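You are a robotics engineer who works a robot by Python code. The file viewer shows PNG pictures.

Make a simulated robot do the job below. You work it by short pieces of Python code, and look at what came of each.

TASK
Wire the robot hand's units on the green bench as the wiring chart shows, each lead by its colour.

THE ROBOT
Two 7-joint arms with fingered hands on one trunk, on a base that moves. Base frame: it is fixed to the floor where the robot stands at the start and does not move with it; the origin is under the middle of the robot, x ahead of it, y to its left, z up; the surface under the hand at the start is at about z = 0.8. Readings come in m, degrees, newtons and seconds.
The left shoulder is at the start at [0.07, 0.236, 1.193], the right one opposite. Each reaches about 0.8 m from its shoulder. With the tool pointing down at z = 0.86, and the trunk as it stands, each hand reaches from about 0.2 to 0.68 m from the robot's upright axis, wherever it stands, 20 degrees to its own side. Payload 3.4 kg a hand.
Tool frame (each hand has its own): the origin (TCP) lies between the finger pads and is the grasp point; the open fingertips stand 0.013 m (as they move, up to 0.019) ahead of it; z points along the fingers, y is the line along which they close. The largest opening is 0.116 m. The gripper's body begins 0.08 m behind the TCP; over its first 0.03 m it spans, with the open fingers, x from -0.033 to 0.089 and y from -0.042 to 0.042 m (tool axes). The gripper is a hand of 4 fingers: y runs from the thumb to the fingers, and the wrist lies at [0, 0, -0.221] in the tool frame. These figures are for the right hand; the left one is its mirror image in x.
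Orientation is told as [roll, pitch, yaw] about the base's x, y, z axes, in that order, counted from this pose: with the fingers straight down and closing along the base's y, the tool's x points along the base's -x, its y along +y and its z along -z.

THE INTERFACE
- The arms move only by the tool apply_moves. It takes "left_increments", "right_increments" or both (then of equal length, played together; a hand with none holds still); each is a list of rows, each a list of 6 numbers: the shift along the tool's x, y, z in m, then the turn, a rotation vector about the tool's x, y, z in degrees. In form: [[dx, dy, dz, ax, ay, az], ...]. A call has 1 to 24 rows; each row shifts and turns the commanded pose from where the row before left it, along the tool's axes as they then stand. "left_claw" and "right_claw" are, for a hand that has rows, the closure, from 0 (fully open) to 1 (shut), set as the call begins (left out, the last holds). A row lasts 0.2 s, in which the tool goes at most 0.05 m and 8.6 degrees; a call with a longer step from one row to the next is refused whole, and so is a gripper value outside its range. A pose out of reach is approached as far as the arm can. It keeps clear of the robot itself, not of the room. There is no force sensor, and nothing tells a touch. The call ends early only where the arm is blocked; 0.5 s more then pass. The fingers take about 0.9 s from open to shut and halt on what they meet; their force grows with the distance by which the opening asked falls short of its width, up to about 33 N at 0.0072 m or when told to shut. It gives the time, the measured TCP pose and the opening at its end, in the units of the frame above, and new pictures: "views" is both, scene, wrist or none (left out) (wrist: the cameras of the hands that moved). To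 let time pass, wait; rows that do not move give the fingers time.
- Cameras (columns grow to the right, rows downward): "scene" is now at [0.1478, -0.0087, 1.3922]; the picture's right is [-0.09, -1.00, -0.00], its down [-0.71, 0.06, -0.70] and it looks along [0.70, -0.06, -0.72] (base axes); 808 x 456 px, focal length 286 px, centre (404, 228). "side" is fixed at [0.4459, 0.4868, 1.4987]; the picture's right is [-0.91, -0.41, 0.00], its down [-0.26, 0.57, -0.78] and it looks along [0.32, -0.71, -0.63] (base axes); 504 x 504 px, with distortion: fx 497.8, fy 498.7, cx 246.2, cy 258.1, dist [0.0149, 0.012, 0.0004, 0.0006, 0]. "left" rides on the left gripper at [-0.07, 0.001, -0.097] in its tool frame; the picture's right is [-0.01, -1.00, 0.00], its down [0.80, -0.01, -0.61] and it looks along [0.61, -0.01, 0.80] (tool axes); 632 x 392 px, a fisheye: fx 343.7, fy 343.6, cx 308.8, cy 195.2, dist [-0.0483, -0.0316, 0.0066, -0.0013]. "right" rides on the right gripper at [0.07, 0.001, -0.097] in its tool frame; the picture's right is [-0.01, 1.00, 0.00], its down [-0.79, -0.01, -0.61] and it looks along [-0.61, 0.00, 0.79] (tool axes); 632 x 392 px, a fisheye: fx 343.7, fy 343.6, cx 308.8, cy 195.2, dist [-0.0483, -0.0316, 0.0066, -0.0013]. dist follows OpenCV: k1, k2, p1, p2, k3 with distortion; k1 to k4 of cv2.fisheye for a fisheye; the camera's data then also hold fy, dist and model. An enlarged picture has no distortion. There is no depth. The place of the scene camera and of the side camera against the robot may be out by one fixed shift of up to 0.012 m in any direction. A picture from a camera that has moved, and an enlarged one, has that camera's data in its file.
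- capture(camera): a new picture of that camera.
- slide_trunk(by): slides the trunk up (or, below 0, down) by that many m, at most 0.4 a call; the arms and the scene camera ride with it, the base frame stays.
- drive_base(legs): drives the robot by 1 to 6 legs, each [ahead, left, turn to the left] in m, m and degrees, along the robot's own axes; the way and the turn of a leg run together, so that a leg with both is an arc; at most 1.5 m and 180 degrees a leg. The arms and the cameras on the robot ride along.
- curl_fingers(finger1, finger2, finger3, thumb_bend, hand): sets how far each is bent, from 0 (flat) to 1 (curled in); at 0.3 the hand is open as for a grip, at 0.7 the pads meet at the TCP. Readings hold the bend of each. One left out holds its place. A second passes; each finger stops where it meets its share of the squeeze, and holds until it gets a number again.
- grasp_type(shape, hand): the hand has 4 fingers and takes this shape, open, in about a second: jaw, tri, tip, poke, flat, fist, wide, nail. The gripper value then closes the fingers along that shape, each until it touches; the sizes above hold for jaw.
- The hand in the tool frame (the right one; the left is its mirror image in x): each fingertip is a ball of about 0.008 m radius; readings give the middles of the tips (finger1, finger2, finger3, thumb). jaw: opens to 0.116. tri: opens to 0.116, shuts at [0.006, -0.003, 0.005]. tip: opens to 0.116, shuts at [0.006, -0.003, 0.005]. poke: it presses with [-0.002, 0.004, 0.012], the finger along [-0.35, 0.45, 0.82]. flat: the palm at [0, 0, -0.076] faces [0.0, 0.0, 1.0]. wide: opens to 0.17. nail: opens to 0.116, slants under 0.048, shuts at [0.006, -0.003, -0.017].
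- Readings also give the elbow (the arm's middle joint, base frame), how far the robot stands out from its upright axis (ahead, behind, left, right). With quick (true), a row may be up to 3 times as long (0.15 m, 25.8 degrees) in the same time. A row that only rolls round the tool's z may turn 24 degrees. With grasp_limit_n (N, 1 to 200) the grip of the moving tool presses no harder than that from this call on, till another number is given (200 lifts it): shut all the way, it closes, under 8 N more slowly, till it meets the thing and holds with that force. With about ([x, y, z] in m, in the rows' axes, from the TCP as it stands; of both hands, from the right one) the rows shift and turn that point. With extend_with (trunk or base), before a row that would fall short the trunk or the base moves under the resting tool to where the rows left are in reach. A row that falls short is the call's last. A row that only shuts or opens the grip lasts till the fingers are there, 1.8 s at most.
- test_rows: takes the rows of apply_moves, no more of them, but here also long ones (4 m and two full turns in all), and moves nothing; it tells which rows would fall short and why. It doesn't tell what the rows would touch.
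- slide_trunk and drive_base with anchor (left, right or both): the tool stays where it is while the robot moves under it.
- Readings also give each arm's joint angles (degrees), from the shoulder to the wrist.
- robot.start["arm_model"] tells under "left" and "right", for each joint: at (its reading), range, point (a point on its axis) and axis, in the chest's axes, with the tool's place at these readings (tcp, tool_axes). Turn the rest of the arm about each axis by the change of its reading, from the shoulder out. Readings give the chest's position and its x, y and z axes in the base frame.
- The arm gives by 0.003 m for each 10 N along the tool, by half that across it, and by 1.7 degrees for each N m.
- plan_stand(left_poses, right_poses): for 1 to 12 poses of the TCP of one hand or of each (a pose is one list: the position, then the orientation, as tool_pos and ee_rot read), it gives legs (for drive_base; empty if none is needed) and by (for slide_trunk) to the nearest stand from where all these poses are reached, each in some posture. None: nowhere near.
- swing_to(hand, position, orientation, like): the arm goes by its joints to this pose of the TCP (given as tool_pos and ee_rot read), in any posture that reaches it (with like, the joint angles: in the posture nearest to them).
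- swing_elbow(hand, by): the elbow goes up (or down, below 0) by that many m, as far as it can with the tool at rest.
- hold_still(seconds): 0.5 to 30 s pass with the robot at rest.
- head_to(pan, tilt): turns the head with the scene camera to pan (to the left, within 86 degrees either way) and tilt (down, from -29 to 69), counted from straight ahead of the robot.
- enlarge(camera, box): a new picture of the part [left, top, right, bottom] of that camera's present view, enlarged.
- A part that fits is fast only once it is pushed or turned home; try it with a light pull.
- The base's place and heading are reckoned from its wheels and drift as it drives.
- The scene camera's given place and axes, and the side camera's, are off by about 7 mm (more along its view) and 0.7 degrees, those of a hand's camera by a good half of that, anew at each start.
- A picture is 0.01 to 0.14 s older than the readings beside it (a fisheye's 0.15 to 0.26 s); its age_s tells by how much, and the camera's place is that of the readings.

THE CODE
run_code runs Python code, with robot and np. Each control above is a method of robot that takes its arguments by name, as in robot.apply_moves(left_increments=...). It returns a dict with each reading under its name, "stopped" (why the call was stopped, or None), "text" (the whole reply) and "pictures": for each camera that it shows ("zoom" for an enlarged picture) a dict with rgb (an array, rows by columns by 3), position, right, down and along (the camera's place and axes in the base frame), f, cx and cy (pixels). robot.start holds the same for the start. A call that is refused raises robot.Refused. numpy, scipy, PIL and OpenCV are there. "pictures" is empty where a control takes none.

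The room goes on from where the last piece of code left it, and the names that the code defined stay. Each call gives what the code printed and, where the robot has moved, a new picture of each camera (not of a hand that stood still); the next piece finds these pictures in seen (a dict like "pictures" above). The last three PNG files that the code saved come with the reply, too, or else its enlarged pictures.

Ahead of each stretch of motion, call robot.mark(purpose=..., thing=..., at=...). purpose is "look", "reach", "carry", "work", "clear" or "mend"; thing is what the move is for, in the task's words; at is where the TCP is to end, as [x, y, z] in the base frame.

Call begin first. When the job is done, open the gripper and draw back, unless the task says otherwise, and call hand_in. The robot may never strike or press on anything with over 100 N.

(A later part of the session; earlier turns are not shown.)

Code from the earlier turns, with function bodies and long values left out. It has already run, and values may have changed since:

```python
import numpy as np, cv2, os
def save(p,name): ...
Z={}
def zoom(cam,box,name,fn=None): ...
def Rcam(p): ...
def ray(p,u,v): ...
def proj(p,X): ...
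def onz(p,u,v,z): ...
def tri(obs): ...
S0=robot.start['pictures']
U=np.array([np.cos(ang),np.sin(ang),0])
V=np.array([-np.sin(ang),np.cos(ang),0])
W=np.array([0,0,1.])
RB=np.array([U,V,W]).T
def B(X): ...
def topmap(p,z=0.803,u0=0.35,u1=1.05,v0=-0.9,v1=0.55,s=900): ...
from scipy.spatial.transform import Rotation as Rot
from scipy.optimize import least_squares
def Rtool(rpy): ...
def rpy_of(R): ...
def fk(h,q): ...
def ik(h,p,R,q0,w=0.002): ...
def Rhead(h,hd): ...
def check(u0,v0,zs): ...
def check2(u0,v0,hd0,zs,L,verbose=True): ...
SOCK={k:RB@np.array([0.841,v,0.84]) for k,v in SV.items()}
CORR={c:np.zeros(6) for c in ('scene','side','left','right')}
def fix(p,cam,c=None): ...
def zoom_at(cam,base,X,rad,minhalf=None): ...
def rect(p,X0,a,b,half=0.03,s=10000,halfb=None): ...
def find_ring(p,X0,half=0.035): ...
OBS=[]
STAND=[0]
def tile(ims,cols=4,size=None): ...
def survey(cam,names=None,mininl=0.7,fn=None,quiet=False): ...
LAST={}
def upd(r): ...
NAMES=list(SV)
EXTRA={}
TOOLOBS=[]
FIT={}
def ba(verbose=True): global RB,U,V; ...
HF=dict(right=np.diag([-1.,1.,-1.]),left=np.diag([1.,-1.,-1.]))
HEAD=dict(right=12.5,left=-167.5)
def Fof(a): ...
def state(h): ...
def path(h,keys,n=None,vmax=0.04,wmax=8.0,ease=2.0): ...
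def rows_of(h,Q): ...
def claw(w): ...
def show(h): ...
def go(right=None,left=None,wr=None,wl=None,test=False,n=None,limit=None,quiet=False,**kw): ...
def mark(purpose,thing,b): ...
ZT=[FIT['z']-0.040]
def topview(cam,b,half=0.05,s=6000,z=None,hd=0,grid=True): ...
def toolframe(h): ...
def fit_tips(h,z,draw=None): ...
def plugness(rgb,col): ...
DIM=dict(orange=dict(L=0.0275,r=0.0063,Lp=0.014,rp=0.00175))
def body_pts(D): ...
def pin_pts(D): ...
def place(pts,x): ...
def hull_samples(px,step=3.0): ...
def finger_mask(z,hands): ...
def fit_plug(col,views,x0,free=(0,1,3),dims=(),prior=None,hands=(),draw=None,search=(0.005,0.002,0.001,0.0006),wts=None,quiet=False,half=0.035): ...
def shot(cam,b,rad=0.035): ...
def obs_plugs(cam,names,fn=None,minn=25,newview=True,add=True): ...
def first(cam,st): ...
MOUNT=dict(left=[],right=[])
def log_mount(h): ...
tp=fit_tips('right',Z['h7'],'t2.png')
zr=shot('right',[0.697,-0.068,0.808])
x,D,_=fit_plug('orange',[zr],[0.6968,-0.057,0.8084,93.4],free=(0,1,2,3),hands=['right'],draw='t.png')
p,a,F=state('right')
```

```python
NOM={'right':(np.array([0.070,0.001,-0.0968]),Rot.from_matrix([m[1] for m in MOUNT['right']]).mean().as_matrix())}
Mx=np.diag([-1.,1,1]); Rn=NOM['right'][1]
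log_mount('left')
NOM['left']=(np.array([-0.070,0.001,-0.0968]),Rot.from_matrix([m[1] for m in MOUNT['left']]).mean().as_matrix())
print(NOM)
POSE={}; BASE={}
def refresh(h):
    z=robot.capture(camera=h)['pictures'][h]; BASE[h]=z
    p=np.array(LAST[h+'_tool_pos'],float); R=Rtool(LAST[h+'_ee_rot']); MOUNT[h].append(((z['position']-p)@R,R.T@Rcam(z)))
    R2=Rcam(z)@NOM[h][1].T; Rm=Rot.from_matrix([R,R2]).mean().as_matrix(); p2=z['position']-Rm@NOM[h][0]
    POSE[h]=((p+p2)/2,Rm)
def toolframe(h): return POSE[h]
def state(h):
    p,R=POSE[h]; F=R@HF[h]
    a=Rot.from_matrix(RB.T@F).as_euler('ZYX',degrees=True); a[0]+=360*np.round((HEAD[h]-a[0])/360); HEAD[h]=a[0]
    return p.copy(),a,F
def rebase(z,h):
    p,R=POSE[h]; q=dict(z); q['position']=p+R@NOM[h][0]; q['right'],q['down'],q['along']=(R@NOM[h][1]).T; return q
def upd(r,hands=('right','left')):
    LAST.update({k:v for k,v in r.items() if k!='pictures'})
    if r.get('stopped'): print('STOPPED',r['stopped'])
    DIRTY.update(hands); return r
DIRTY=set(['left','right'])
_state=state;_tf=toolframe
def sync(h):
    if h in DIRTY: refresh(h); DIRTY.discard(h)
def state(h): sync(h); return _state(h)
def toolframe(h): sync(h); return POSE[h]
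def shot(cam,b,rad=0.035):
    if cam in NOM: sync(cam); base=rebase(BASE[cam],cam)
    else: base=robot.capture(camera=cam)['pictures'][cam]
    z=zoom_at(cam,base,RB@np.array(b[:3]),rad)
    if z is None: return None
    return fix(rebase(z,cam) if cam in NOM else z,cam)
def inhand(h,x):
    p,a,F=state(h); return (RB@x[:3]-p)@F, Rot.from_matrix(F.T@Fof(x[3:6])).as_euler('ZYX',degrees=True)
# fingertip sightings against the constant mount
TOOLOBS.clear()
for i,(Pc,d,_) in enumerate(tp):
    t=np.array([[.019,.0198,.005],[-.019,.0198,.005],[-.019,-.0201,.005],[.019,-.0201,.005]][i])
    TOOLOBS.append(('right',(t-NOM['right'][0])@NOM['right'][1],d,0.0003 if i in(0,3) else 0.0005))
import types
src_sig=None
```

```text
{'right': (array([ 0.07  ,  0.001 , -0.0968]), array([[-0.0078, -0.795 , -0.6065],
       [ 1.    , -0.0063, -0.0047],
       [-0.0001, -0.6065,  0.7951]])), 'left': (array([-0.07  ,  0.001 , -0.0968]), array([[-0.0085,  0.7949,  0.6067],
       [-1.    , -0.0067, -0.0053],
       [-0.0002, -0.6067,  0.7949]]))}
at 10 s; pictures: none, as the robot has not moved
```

```python
UNITS=[('ctouch','cpow'),('cpow','cbus'),('midout','midin'),('idxout','idxin'),('thout','thin')]
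def ba(verbose=True):
    global U,V,RB
    views=sorted({o['view'] for o in OBS if o['cam']!='side'}); cams=list(CORR); ex=list(EXTRA); stands=sorted({o['stand'] for o in OBS}-{STAND[0]})
    ix={};n=0
    def add(k,m):
        nonlocal n; ix[k]=slice(n,n+m); n+=m
    add('line',3); add('zp',1)
    for k in NAMES: add(k,3)
    for k in ex: add(k,3)
    for c in cams: add(c,6)
    for s in stands: add(('s',s),6)
    for v in views: add(('v',v),6)
    x0=np.zeros(n); x0[ix['line']]=[np.mean([SOCK[k]@U for k in NAMES]),np.arctan2(U[1],U[0]),np.mean([SOCK[k][2] for k in NAMES])]; x0[ix['zp']]=ZT[0]+0.0064
    for k in NAMES: x0[ix[k]]=SOCK[k]
    for k in ex: x0[ix[k]]=EXTRA[k]
    for c in cams: x0[ix[c]]=CORR[c]
    ar=np.arange(n); pos=np.array([o['pos'] for o in OBS]);Rs=np.array([o['R'] for o in OBS]);ds=np.array([o['d'] for o in OBS])
    ip=np.array([ar[ix[o['name']]] for o in OBS]);ic=np.array([ar[ix[o['cam']]] for o in OBS])
    iv=np.array([ar[ix[('v',o['view'])]] if o['cam']!='side' else np.full(6,n) for o in OBS])
    is_=np.array([ar[ix[('s',o['stand'])]] if (o['cam']!='side' and o['stand']!=STAND[0]) else np.full(6,n) for o in OBS])
    sg=np.array([o.get('sg',1.0) for o in OBS])
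    def res(x,parts=False):
        xe=np.r_[x,0]; X=xe[ip]; s=xe[is_]; X=Rot.from_rotvec(s[:,3:]).apply(X-[0.3,0,0.84])+[0.3,0,0.84]+s[:,:3]
        c=xe[ic]+xe[iv]; Y=np.einsum('nij,ni->nj',Rs,X-pos)-c[:,:3]; Y=Rot.from_rotvec(-c[:,3:]).apply(Y)
        dist=np.linalg.norm(Y,axis=1); e=(Y/dist[:,None]-ds)*dist[:,None]
        if parts: return e
        r=[(e/((0.00006+0.0001*dist)*sg)[:,None]).ravel()]
        u0,a,z=x[ix['line']]; Uu=np.array([np.cos(a),np.sin(a),0])
        Sx=np.array([x[ix[k]] for k in NAMES]); r+= [(Sx@Uu-u0)/0.0002,(Sx[:,2]-z)/0.0001]
        r.append(np.array([(np.linalg.norm(x[ix[a_]]-x[ix[b_]])-0.06)/0.0001 for a_,b_ in UNITS]))
        r.append(np.array([(x[ix[k]][2]-x[ix['zp']][0])/0.0002 for k in ex]))
        for cn in cams:
            c=x[ix[cn]]; f=(0.003,0.005) if cn in('left','right') else (0.009,0.009); r+=[c[:3]/f[0],c[3:]/f[1]]
        for s in stands: r.append(x[ix[('s',s)]]/[0.02,0.02,0.0003,0.0003,0.0003,0.02])
        r.append((x[ix[('v',views[0])].start:].reshape(-1,6)/[0.0006,0.0006,0.0006,0.0015,0.0015,0.0015]).ravel())
        for cn,Pc,d,s in TOOLOBS:
            c=x[ix[cn]]; Y=Rot.from_rotvec(-c[3:]).apply(Pc-c[:3]); r.append((Y-d*np.linalg.norm(Y))/s)
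        return np.concatenate(r)
    s=least_squares(res,x0,x_scale=0.001,loss='soft_l1',f_scale=2.5,max_nfev=25); x=s.x
    cov=np.linalg.pinv(s.jac.T@s.jac); sd=np.sqrt(np.diag(cov))
    for k in NAMES: SOCK[k]=x[ix[k]].copy()
    for k in ex: EXTRA[k]=x[ix[k]].copy()
    for c in cams: CORR[c]=x[ix[c]].copy()
    u0,a,z=x[ix['line']]; U=np.array([np.cos(a),np.sin(a),0]);V=np.array([-np.sin(a),np.cos(a),0]);RB=np.array([U,V,W]).T
    ZT[0]=float(x[ix['zp']][0]-0.0064)
    FIT.update(u=u0,ang=np.degrees(a),z=z,views={v:x[ix[('v',v)]] for v in views})
    e=res(x,True)
    print('line u %.4f ang %.2f z %.4f table %.4f'%(u0,np.degrees(a),z,ZT[0]),'sd',sd[ix['line']],'rms mm %.2f'%(np.sqrt((e**2).sum(1).mean())*1000),'n',len(OBS))
    if verbose:
        for c in cams: print(c,(CORR[c][:3]*1000).round(1),np.degrees(CORR[c][3:]).round(2),'sd',(sd[ix[c]][:3]*1000).round(1),np.degrees(sd[ix[c]][3:]).round(2))
        print({k:round(float(SOCK[k]@V),4) for k in NAMES})
        print('view dev',np.array([x[ix[('v',v)]] for v in views]).std(0))
CAND={}
obs_plugs('right',['o1','g1'],'v1.png',newview=False)
for (cam,k),(o,c,x) in CAND.items(): OBS.append(o)
print(survey('scene',quiet=True),survey('left',quiet=True))
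CAND={}
obs_plugs('scene',['o2','y1','y2','r1','r2'],newview=False); obs_plugs('left',['r1','r2'],'v2.png',newview=False)
for (cam,k),(o,c,x) in CAND.items(): OBS.append(o)
ba()
zr=shot('right',[0.697,-0.068,0.808])
for fr in [(0,1,2,3),(0,1,3)]:
    x,D,_=fit_plug('orange',[zr],[0.6968,-0.057,ZT[0]+0.0064,93.4],free=fr,hands=['right'],draw='t.png'); print(inhand('right',x))
show('right')
```

```text
orange front [ 0.697  -0.0543  0.808 ] ang [93.3  0.   0. ] {} n [164] med res px 0.63
green front [ 0.7854 -0.129   0.808 ] ang [12.3  0.   0. ] {} n [114] med res px 0.49
['bat', 'touch', 'ctouch', 'cpow', 'cbus', 'midin', 'idxout', 'idxin', 'thout', 'thin'] ['bat', 'touch']
orange front [ 0.6577 -0.0597  0.808 ] ang [93.3  0.   0. ] {} n [87] med res px 0.23
yellow front [0.7508 0.1502 0.808 ] ang [-62.7   0.    0. ] {} n [72] med res px 0.02
yellow front [0.7152 0.1318 0.808 ] ang [-62.9   0.    0. ] {} n [75] med res px 0.01
red front [0.5694 0.1237 0.808 ] ang [-133.8    0.     0. ] {} n [88] med res px 0.25
red front [0.5404 0.1515 0.808 ] ang [-133.9    0.     0. ] {} n [91] med res px 0.24
red front [0.5707 0.1244 0.808 ] ang [-133.9    0.     0. ] {} n [88] med res px 0.26
red front [0.5419 0.1525 0.808 ] ang [-133.9    0.     0. ] {} n [96] med res px 0.23
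line u 0.8370 ang -12.67 z 0.8419 table 0.8022 sd [0.0005 0.0028 0.0008] rms mm 0.05 n 89
scene [-2.3  5.1  4.6] [ 0.08 -0.1  -0.23] sd [1.  1.2 0.9] [0.09 0.13 0.12]
side [-5.4 -2.3 -2.6] [ 0.11  0.42 -0.14] sd [2.5 2.  1.5] [0.1  0.14 0.14]
left [-2.6  3.7 -2.1] [ 0.21 -0.23 -0.14] sd [1.7 1.4 1.3] [0.11 0.15 0.14]
right [ 1.5 -4.5  3.3] [-0.35 -0.67 -0.04] sd [0.3 0.3 0.8] [0.08 0.12 0.13]
{'bat': 0.2926, 'touch': 0.1626, 'ctouch': 0.0327, 'cpow': -0.0273, 'cbus': -0.0874, 'midout': -0.2175, 'midin': -0.2775, 'idxout': -0.3777, 'idxin': -0.4377, 'thout': -0.5379, 'thin': -0.5979}
view dev [0.0002 0.0005 0.0004 0.0006 0.0008 0.0007]
orange front [ 0.697  -0.0573  0.8099] ang [93.2  0.   0. ] {} n [171] med res px 0.24
(array([ 0.0364, -0.0005, -0.0231]), array([0.0063, 0.1967, 0.2152]))
orange front [ 0.697  -0.0559  0.8086] ang [93.2  0.   0. ] {} n [168] med res px 0.35
(array([ 0.0378, -0.0005, -0.0244]), array([0.0742, 0.1964, 0.2154]))
right B [ 0.6985 -0.0938  0.8329] ang [93.17 -0.2  -0.22] w 0.0221 q [-55.4, 141.3, 39.0, 124.8, -81.3, 53.2, 80.5] elbow [ 0.64 -0.34  1.23] chest z 1.121
   tips [[18.7, 19.6, 4.4], [-19.1, 19.8, 5.1], [-19.5, -20.5, 5.1], [19.4, -19.7, 5.1]]
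at 10 s; pictures: v1.png, v2.png, t.png
```

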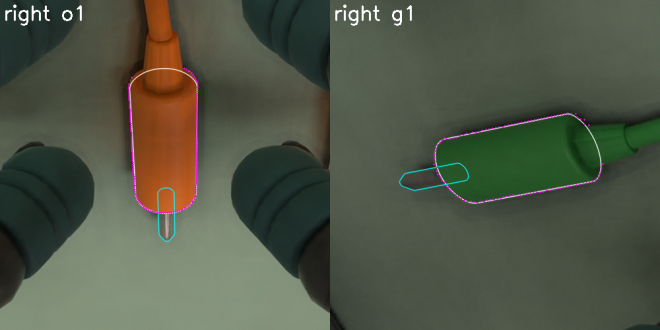

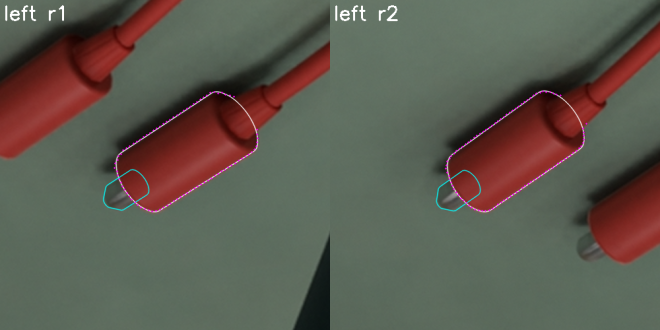

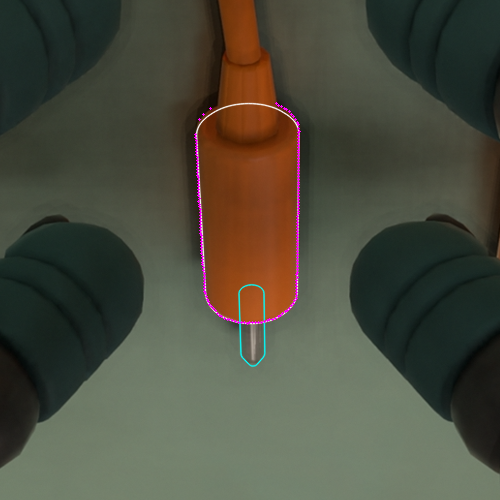

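```python
for c in ('orange','green','yellow','red'): DIM[c]['r']=0.00647; DIM[c]['L']=0.0281
def rel(h,f=0,l=0,u=0,dh=0,dp=0,dr=0):
    p,a,F=state(h); Fh=Fof([a[0],0,0]); return list(np.r_[B(p+Fh@[f,l,u]),a+[dh,dp,dr]])
def grip(h,w,limit=None):
    a={h+'_increments':[[0.]*6],h+'_claw':claw(w)}
    if limit: a['grasp_limit_n']=limit
    r=upd(robot.apply_moves(**a)); show(h); return r
go(right=[rel('right',0.0013,-0.0004,-0.0175,0,0.2,0.2)],vmax=0.012)
grip('right',0.0055)
p,a,F=state('right')
zr=shot('right',B(p+F@[0.025,0,-0.006]),0.04); zs=shot('side',B(p+F@[0.025,0,-0.006]),0.04); zc=shot('scene',B(p+F@[0.025,0,-0.006]),0.04)
x,D,ims=fit_plug('orange',[zr],[0.6968,-0.057,ZT[0]+0.0065,93.4],free=(0,1,2,3),hands=['right'],draw='t.png'); print(inhand('right',x))
save(zs,'t2.png'); save(zr,'t3.png')
```

```text
right B [ 0.6987 -0.0926  0.814 ] ang [93.18 -0.15 -0.13] w 0.0221 q [-58.1, 143.1, 38.0, 123.5, -83.5, 51.0, 81.8] elbow [ 0.65 -0.33  1.22] chest z 1.121
   tips [[18.7, 19.6, 4.4], [-19.1, 19.8, 5.1], [-19.5, -20.5, 5.1], [19.4, -19.7, 5.1]]
right B [ 0.699  -0.0928  0.8141] ang [93.18 -0.18 -0.2 ] w 0.0086 q [-58.0, 143.0, 38.0, 123.5, -83.5, 50.9, 81.8] elbow [ 0.65 -0.33  1.22] chest z 1.121
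   tips [[19.6, 8.7, 3.6], [-19.1, 10.7, 3.9], [-18.6, -11.2, 3.6], [18.8, -8.4, 2.8]]
orange front [ 0.6976 -0.0559  0.8074] ang [91.8  0.   0. ] {} n [70] med res px 0.48
(array([ 0.0368, -0.0006, -0.0068]), array([-1.4143,  0.1814,  0.1956]))
at 13 s; pictures: scene, right, side, t.png, t2.png, t3.png
```

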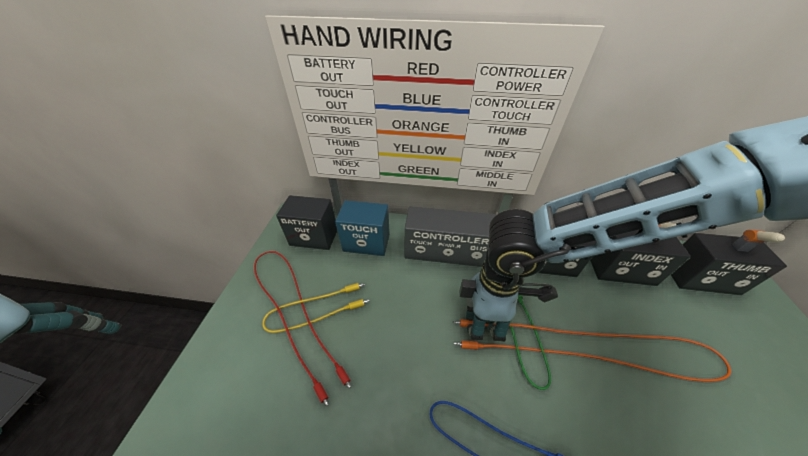

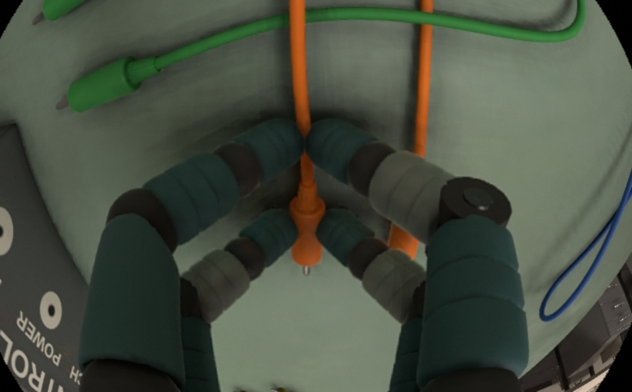

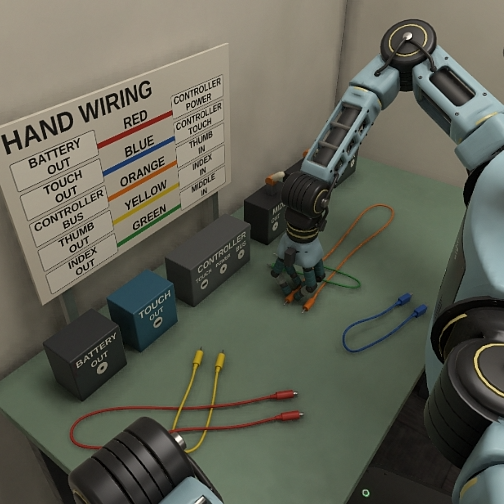

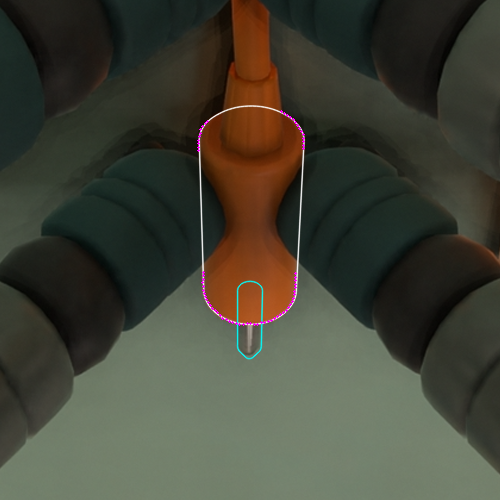

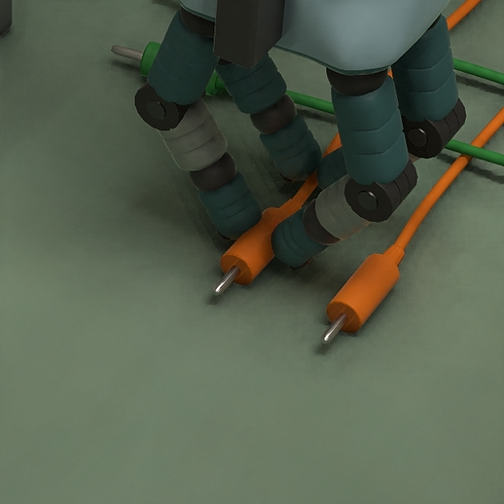

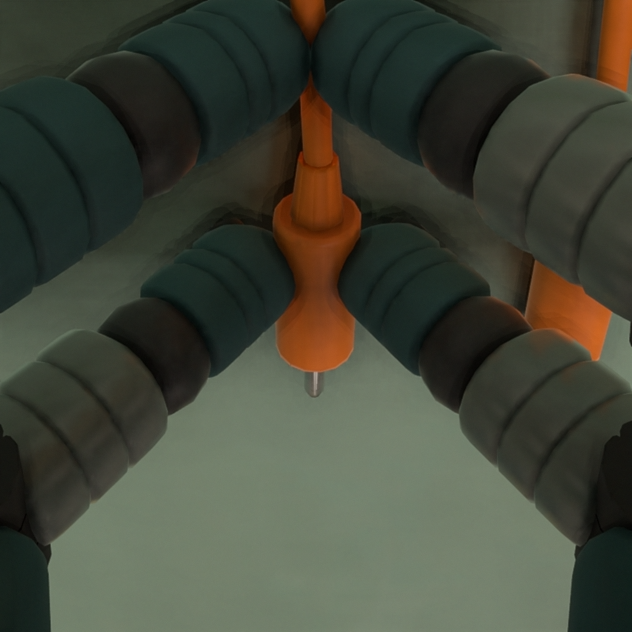

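```python
mark('carry','orange lead',[0.775,-0.598,0.849])
go(right=[rel('right',0,0,0.04)],vmax=0.012)
p,a,F=state('right')
zr=shot('right',B(p+F@[0.025,0,-0.006]),0.04); zs=shot('side',B(p+F@[0.025,0,-0.006]),0.04)
x0=np.r_[B(p+F@[0.0368,-0.0006,-0.0068]),a[0]-1.4,0,0]
save(zs,'t2.png'); save(zr,'t3.png')
x,D,ims=fit_plug('orange',[zr,zs],x0,free=(0,1,2,3,4),hands=['right'],draw='t.png'); print(inhand('right',x))
```

```text
right B [ 0.6994 -0.0922  0.8533] ang [93.19 -0.13 -0.19] w 0.0072 q [-52.1, 140.4, 40.0, 125.4, -77.7, 55.6, 78.6] elbow [ 0.63 -0.35  1.24] chest z 1.121
   tips [[19.6, 8.7, 3.6], [-19.1, 10.7, 3.9], [-18.6, -11.2, 3.6], [18.8, -8.4, 2.8]]
orange front [ 0.6983 -0.0566  0.846 ] ang [91.4  4.1  0. ] {} n [73, 37] med res px 0.73
(array([ 0.0356, -0.0009, -0.0073]), array([-1.7875,  4.2216,  0.1841]))
at 14 s; pictures: scene, right, side, t2.png, t3.png, t.png
```

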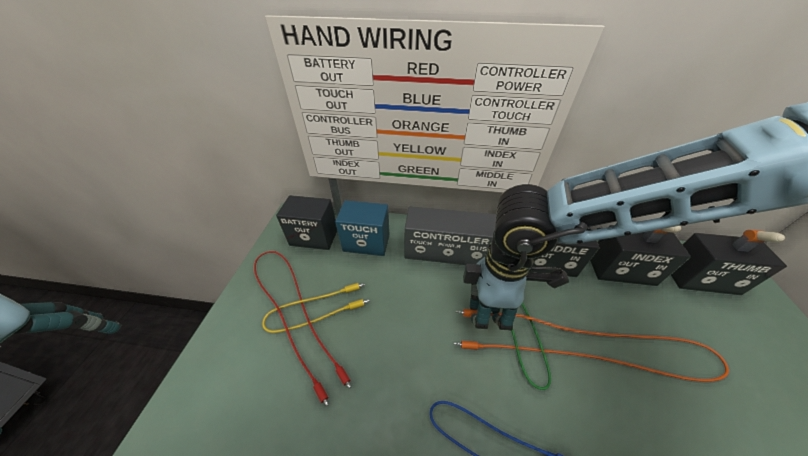

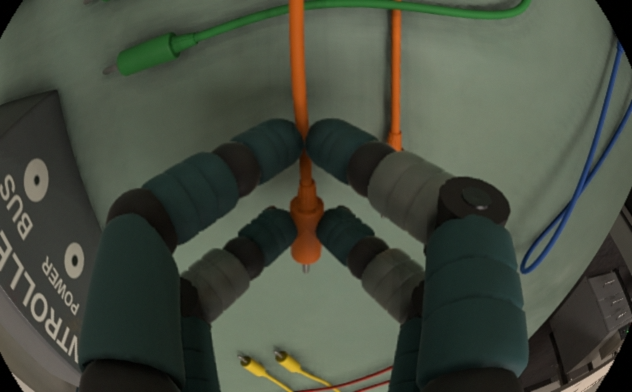

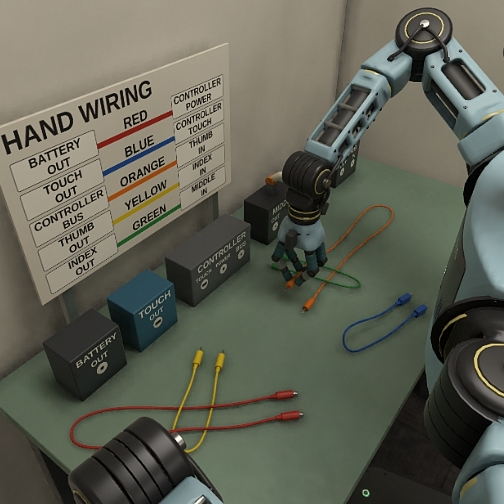

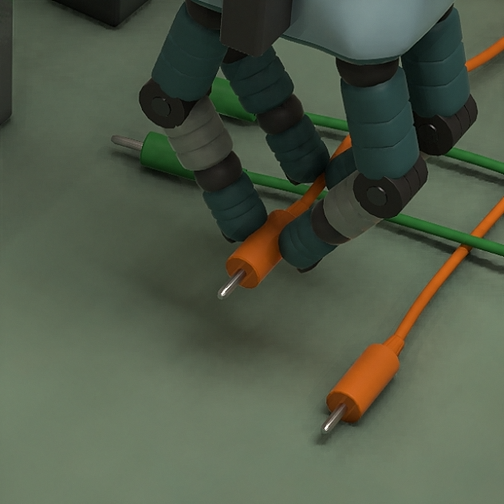

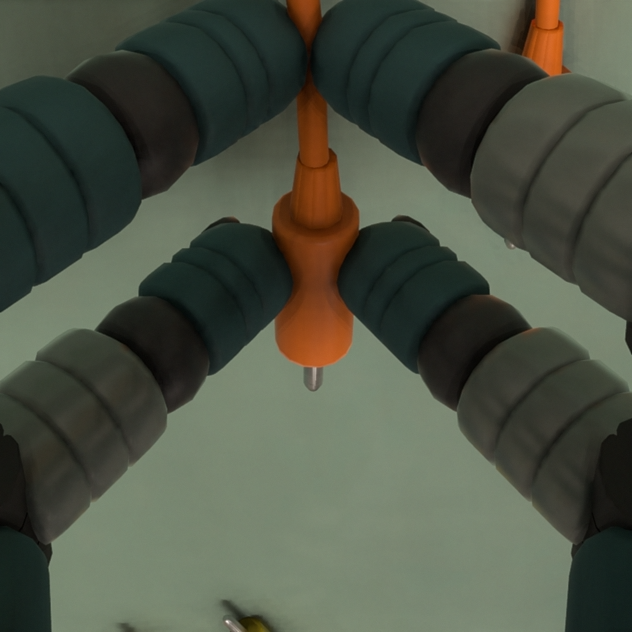

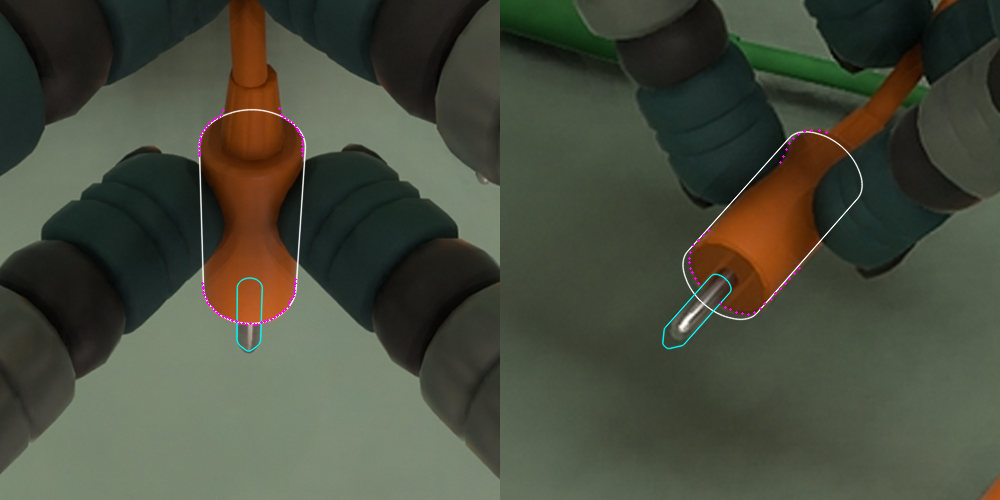

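```python
keys=[[0.69,-0.17,1.0,80],[0.66,-0.36,1.10,45],[0.63,-0.55,1.03,10],[0.68,-0.598,0.885,1.5],[0.765,-0.598,0.849,1.5]]
go(right=keys,test=True)
```

```text
24 rows: every row is in reach
right fingertips at the last pose, as now bent (base frame): [[0.601, -0.741, 0.847], [0.639, -0.745, 0.846], [0.634, -0.767, 0.846], [0.598, -0.757, 0.847]]
at 14 s; pictures: scene, side
```

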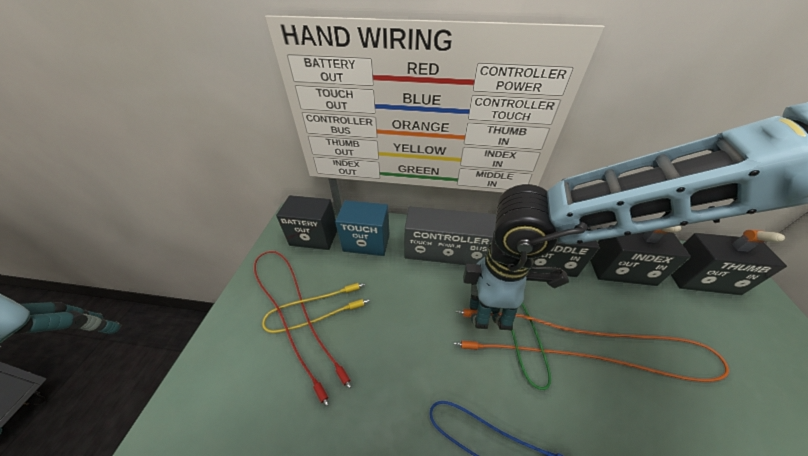

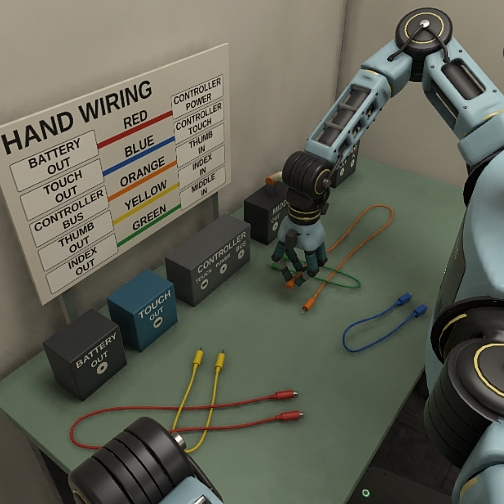

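```python
go(right=keys)
p,a,F=state('right')
c=B(p+F@[0.045,0,-0.006])
zr=shot('right',c,0.05); zs=shot('side',c,0.05); zc=shot('scene',c,0.05)
save(zs,'t2.png'); save(zr,'t3.png'); save(zc,'t.png')
```

```text
right B [ 0.7686 -0.5974  0.8498] ang [1.79 0.35 0.02] w 0.0033 q [46.1, 93.5, -60.0, 65.9, -82.0, 78.6, 72.9] elbow [ 0.49 -0.49  1.13] chest z 1.1227
   tips [[19.5, 10.4, 4.4], [-19.2, 9.4, 4.1], [-18.2, -9.4, 3.7], [20.1, -8.1, 3.5]]
at 21 s; pictures: scene, right, side, t2.png, t3.png, t.png
```

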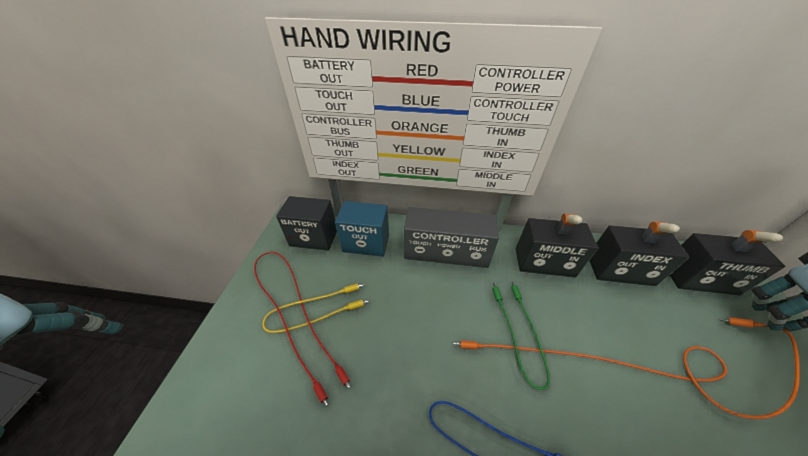

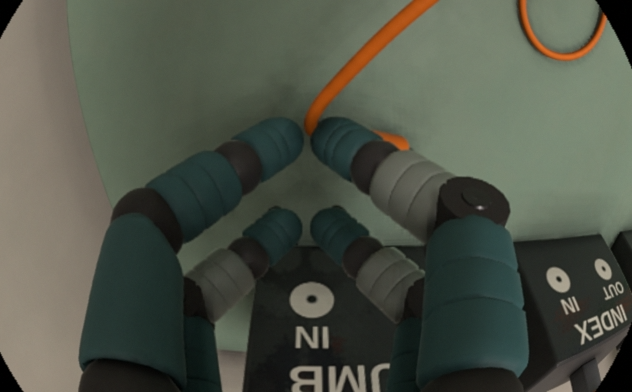

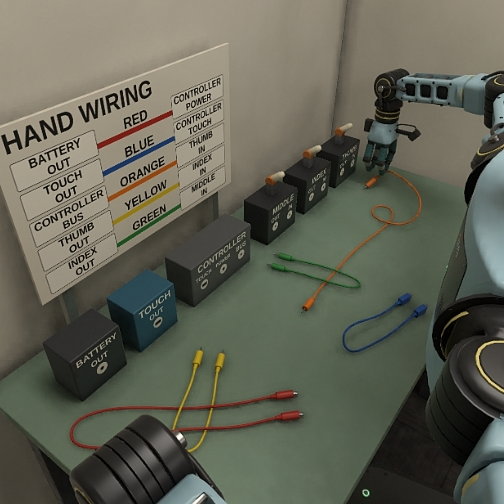

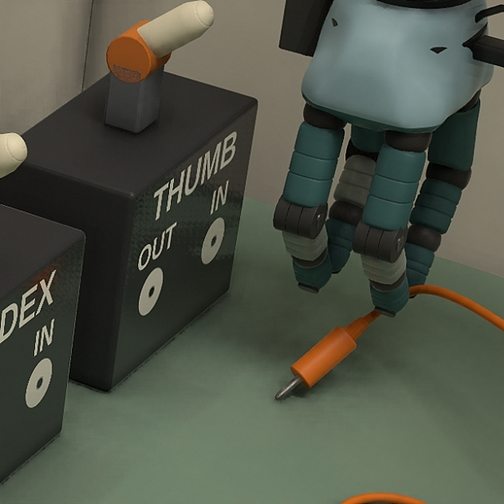

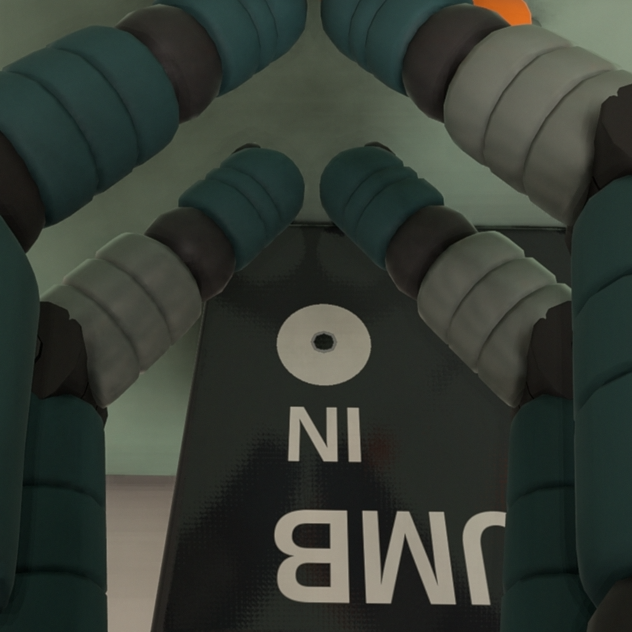

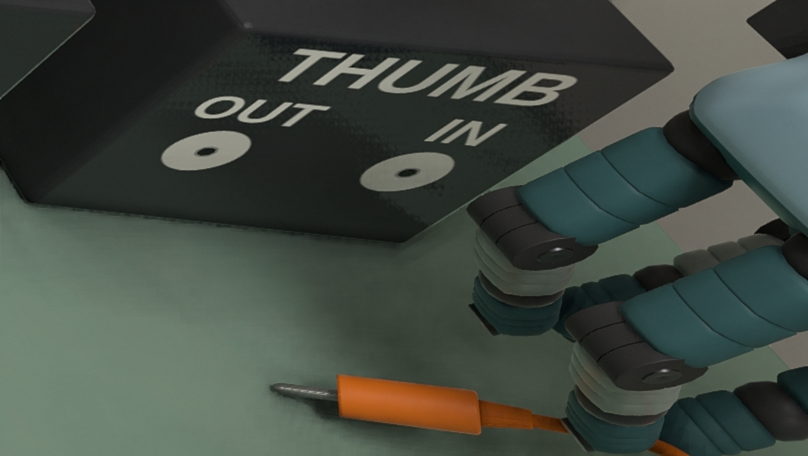

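```python
print(survey('right',['thin','thout','idxin','idxout'],quiet=True))
zoom('right',[205,70,425,290],'h7'); tp2=fit_tips('right',rebase(Z['h7'],'right'))
mark('mend','orange lead',[0.735,-0.60,0.83])
go(right=[[0.738,-0.603,0.822,10]],vmax=0.015)
go(right=[rel('right',0,0,0),[0.725,-0.60,0.885,45]],wr=0.035,vmax=0.025)
save(shot('scene',[0.73,-0.56,0.81],0.09),'t.png'); save(shot('side',[0.73,-0.56,0.81],0.09),'t2.png')
```

```text
['thin', 'idxin', 'idxout']
tip [0.0195 0.0104 0.0044] r mm 7.99 seen-read (tool) mm [-0.43 -0.94 -0.16] inl 0.66
tip [-0.0192  0.0094  0.0041] r mm 8.72 seen-read (tool) mm [0.26 0.24 0.23] inl 0.6
tip [-0.0182 -0.0094  0.0037] r mm 7.94 seen-read (tool) mm [-0.05 -0.43 -0.1 ] inl 0.77
tip [ 0.0201 -0.0081  0.0035] r mm 7.77 seen-read (tool) mm [-0.31 -0.17 -0.19] inl 0.89
right B [ 0.7376 -0.6031  0.8233] ang [ 9.9  -0.15  0.05] w 0.0074 q [42.3, 99.3, -67.1, 71.7, -74.9, 69.2, 63.7] elbow [ 0.47 -0.5   1.14] chest z 1.1227
   tips [[19.5, 10.4, 4.4], [-19.1, 10.9, 4.6], [-18.9, -10.9, 4.3], [19.1, -11.2, 4.3]]
right B [ 0.7251 -0.6006  0.8843] ang [45.    0.07 -0.24] w 0.0355 q [46.1, 106.5, -63.3, 78.0, -75.4, 76.9, 30.3] elbow [ 0.44 -0.5   1.17] chest z 1.1217
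   tips [[19.3, 25.4, 4.1], [-19.2, 25.7, 4.2], [-20.1, -25.7, 4.4], [19.5, -24.6, 4.5]]
at 24 s; pictures: scene, right, side, h7.png, t.png, t2.png
```

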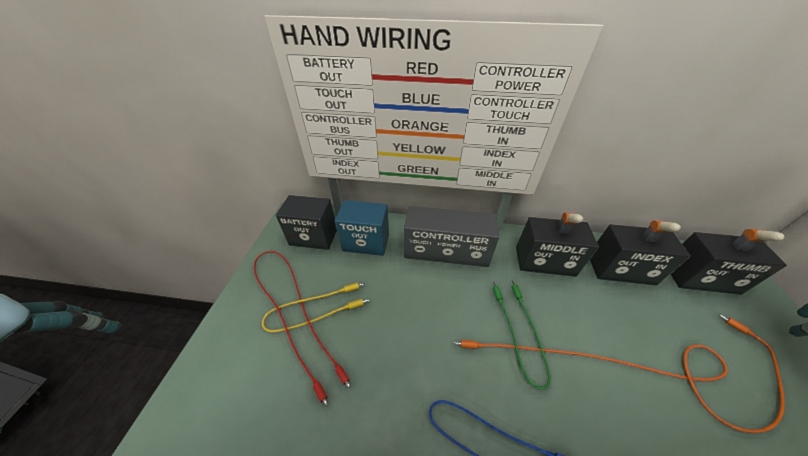

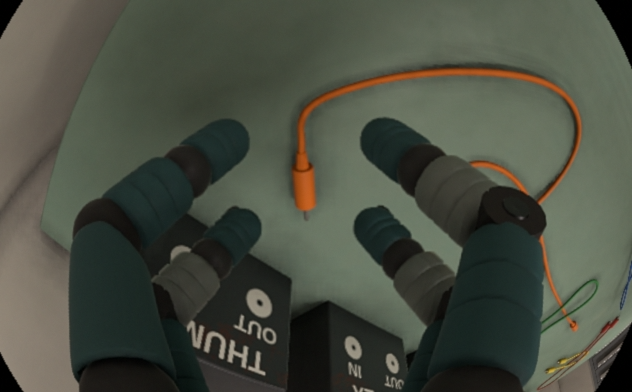

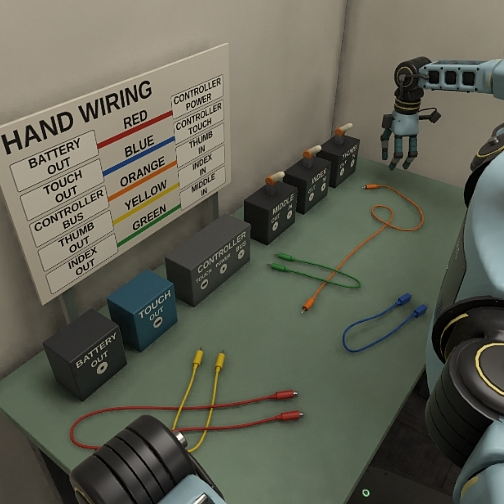

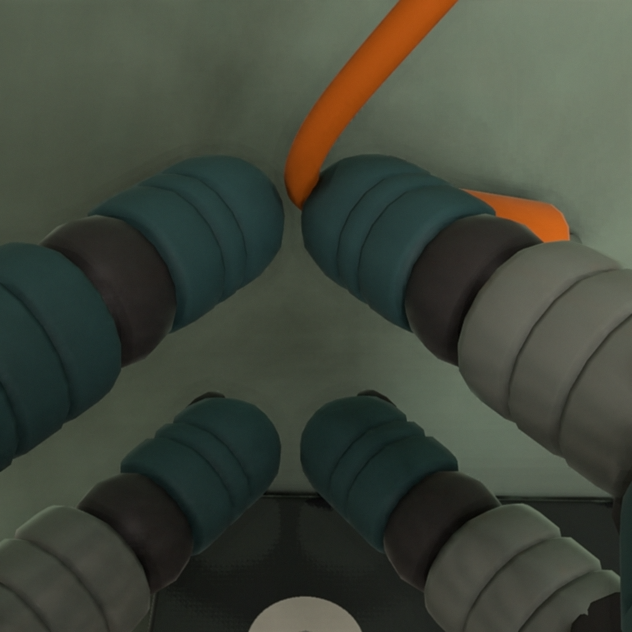

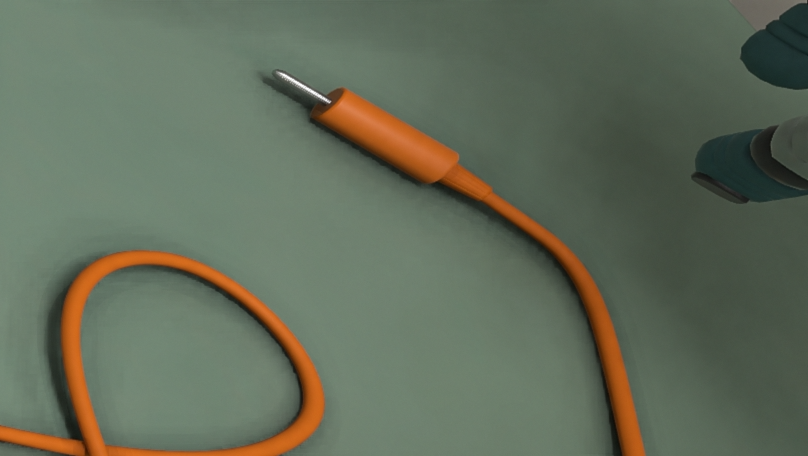

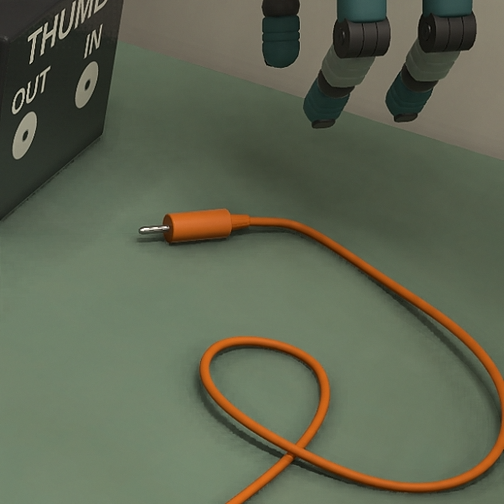

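```python
r=upd(robot.grasp_type(shape='nail',hand='right')); show('right')
grip('right',0.025)
print(LAST['right_bend'])
p,a,F=state('right')
save(shot('side',B(p+[0,0,0.03]),0.07),'t.png'); zoom('right',[150,40,470,360],'h7')
```

```text
right B [ 0.7251 -0.6005  0.8841] ang [44.92  0.07 -0.17] w 0.1142 q [46.1, 106.5, -63.3, 78.0, -75.4, 76.9, 30.3] elbow [ 0.44 -0.5   1.17] chest z 1.1217
   tips [[19.1, 63.7, 4.4], [-19.9, 65.2, 5.3], [-18.7, -64.6, 5.2], [19.6, -66.8, 4.5]]
right B [ 0.7251 -0.6005  0.8841] ang [44.92  0.07 -0.17] w 0.0243 q [46.1, 106.5, -63.3, 78.0, -75.4, 76.9, 30.3] elbow [ 0.44 -0.5   1.17] chest z 1.1217
   tips [[18.7, 20.5, -18.2], [-19.2, 20.1, -18.1], [-19.2, -19.6, -17.9], [19.2, -20.3, -16.6]]
[0.66, 0.67, 0.67, 0.48]
at 27 s; pictures: scene, right, side, t.png, h7.png
```

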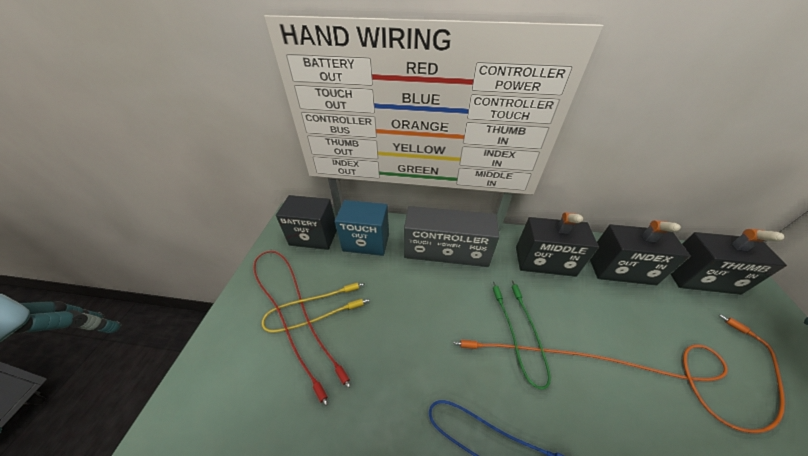

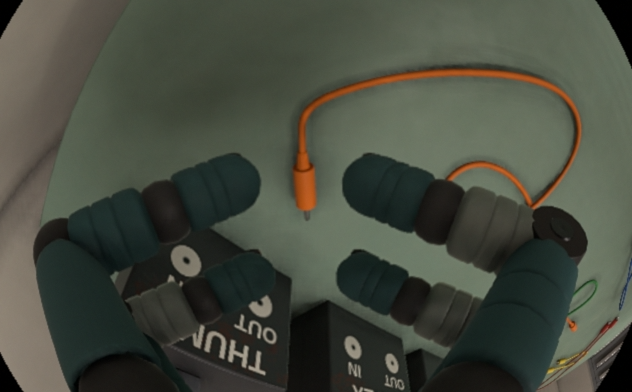

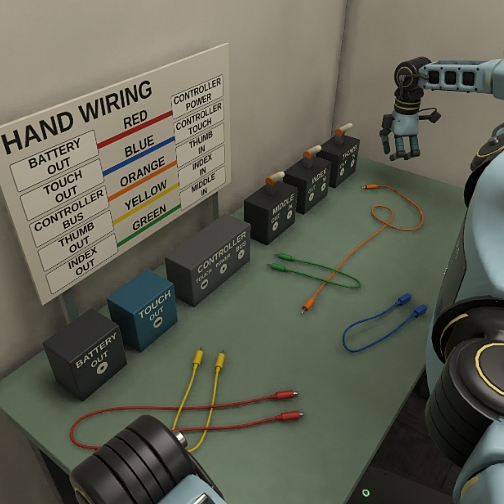

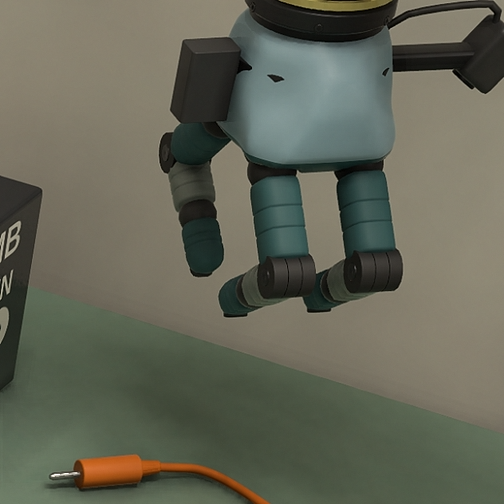

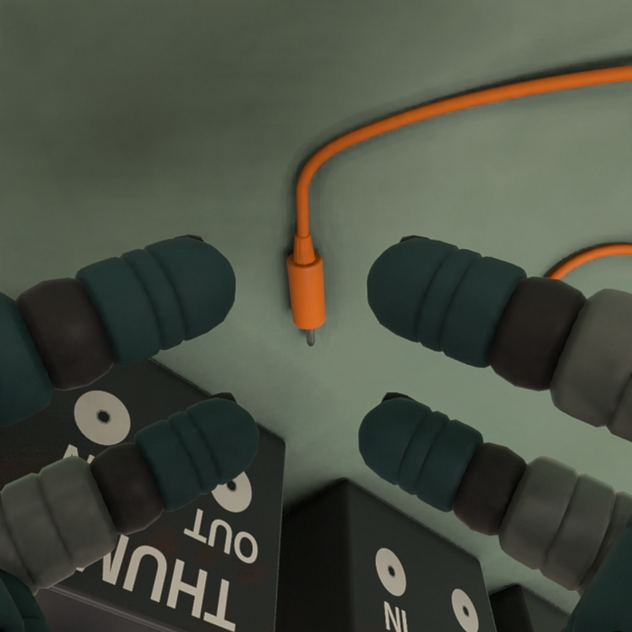

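```python
z=fix(rebase(Z['h7'],'right'),'right'); p,R=toolframe('right')
for n,(u,v) in dict(ball=(392,440),dip=(490,487),mid=(550,520)).items():
    o,d=ray(z,u,v); o=(o-p)@R; d=d@R; print(n,o+d*(-0.019-o[0])/d[0])
print(survey('right',['thin','thout','idxin','idxout'],quiet=True))
def locate(h,col,x0,cams=None,draw='t.png',**kw):
    x0=np.r_[x0[:2],ZT[0]+DIM[col].get('r',DIM[col].get('h')),x0[2]]
    c=B(place(np.array([[-0.01,0,0]]),np.r_[x0,0,0])[0]); zs=[shot(c_,c,0.04) for c_ in (cams or [h])]
    x,D,ims=fit_plug(col,[z for z in zs if z is not None],x0,hands=['right','left'],draw=draw,search=(0.008,0.005,0.003,0.002,0.001,0.0006),**kw); return x
zz=fix(rebase(Z['h7'],'right'),'right'); f0=B(onz(zz,309,322,ZT[0]+0.0065)); print(f0)
x=locate('right','orange',[f0[0],f0[1],46]); print(inhand('right',x))
GX=0.0365
def over(x,z,gx=None):
    F=Fof([x[3],0,0]); b=B(RB@x[:3]-F[:,0]*(gx or GX)); return [b[0],b[1],z,x[3]]
print(over(x,0.81))
```

```text
ball [-0.019   0.0166 -0.0195]
dip [-0.019   0.0338 -0.0304]
mid [-0.019   0.0427 -0.0371]
['thin', 'idxin', 'idxout']
[ 0.7738 -0.5559  0.8087]
orange front [ 0.7728 -0.5568  0.8087] ang [47.3  0.   0. ] {} n [164] med res px 0.46
(array([ 0.0647, -0.0025, -0.0753]), array([ 2.4157, -0.0799,  0.168 ]))
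[np.float64(0.7480381684472872), np.float64(-0.5836084051725109), 0.81, np.float64(47.33565370477068)]
at 27 s; pictures: t.png
```

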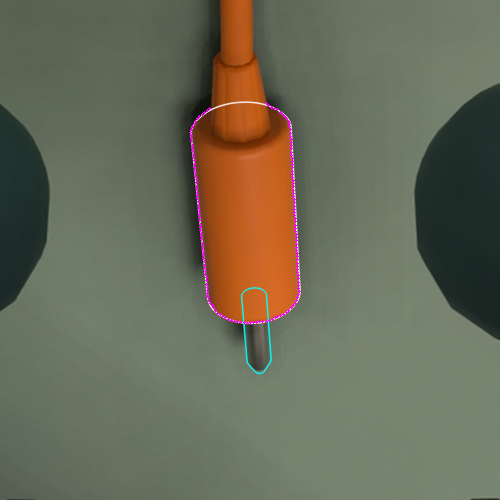

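```python
t=over(x,0.803)
mark('mend','orange lead',t)
go(right=[[t[0],t[1],0.84,t[3]],t],vmax=0.025)
x=locate('right','orange',[x[0],x[1],x[3]]); print(inhand('right',x))
x2=locate('right','orange',[x[0],x[1],x[3]],free=(0,1,2,3)); print(inhand('right',x2))
```

```text
right B [ 0.7479 -0.5833  0.8034] ang [47.37  0.18 -0.01] w 0.0247 q [41.5, 97.0, -66.7, 73.5, -77.2, 67.9, 30.3] elbow [ 0.48 -0.5   1.13] chest z 1.1217
   tips [[19.3, 20.5, -17.5], [-19.2, 20.9, -17.8], [-19.2, -19.6, -17.9], [19.2, -20.3, -16.6]]
orange front [ 0.7716 -0.5571  0.8087] ang [47.2  0.   0. ] {} n [140] med res px 0.52
(array([0.0354, 0.0003, 0.0053]), array([-0.1416, -0.1831,  0.011 ]))
orange front [ 0.7725 -0.5561  0.8076] ang [47.3  0.   0. ] {} n [137] med res px 0.23
(array([0.0366, 0.0003, 0.0043]), array([-0.0235, -0.1831,  0.0106]))
at 29 s; pictures: scene, right, side, t.png
```

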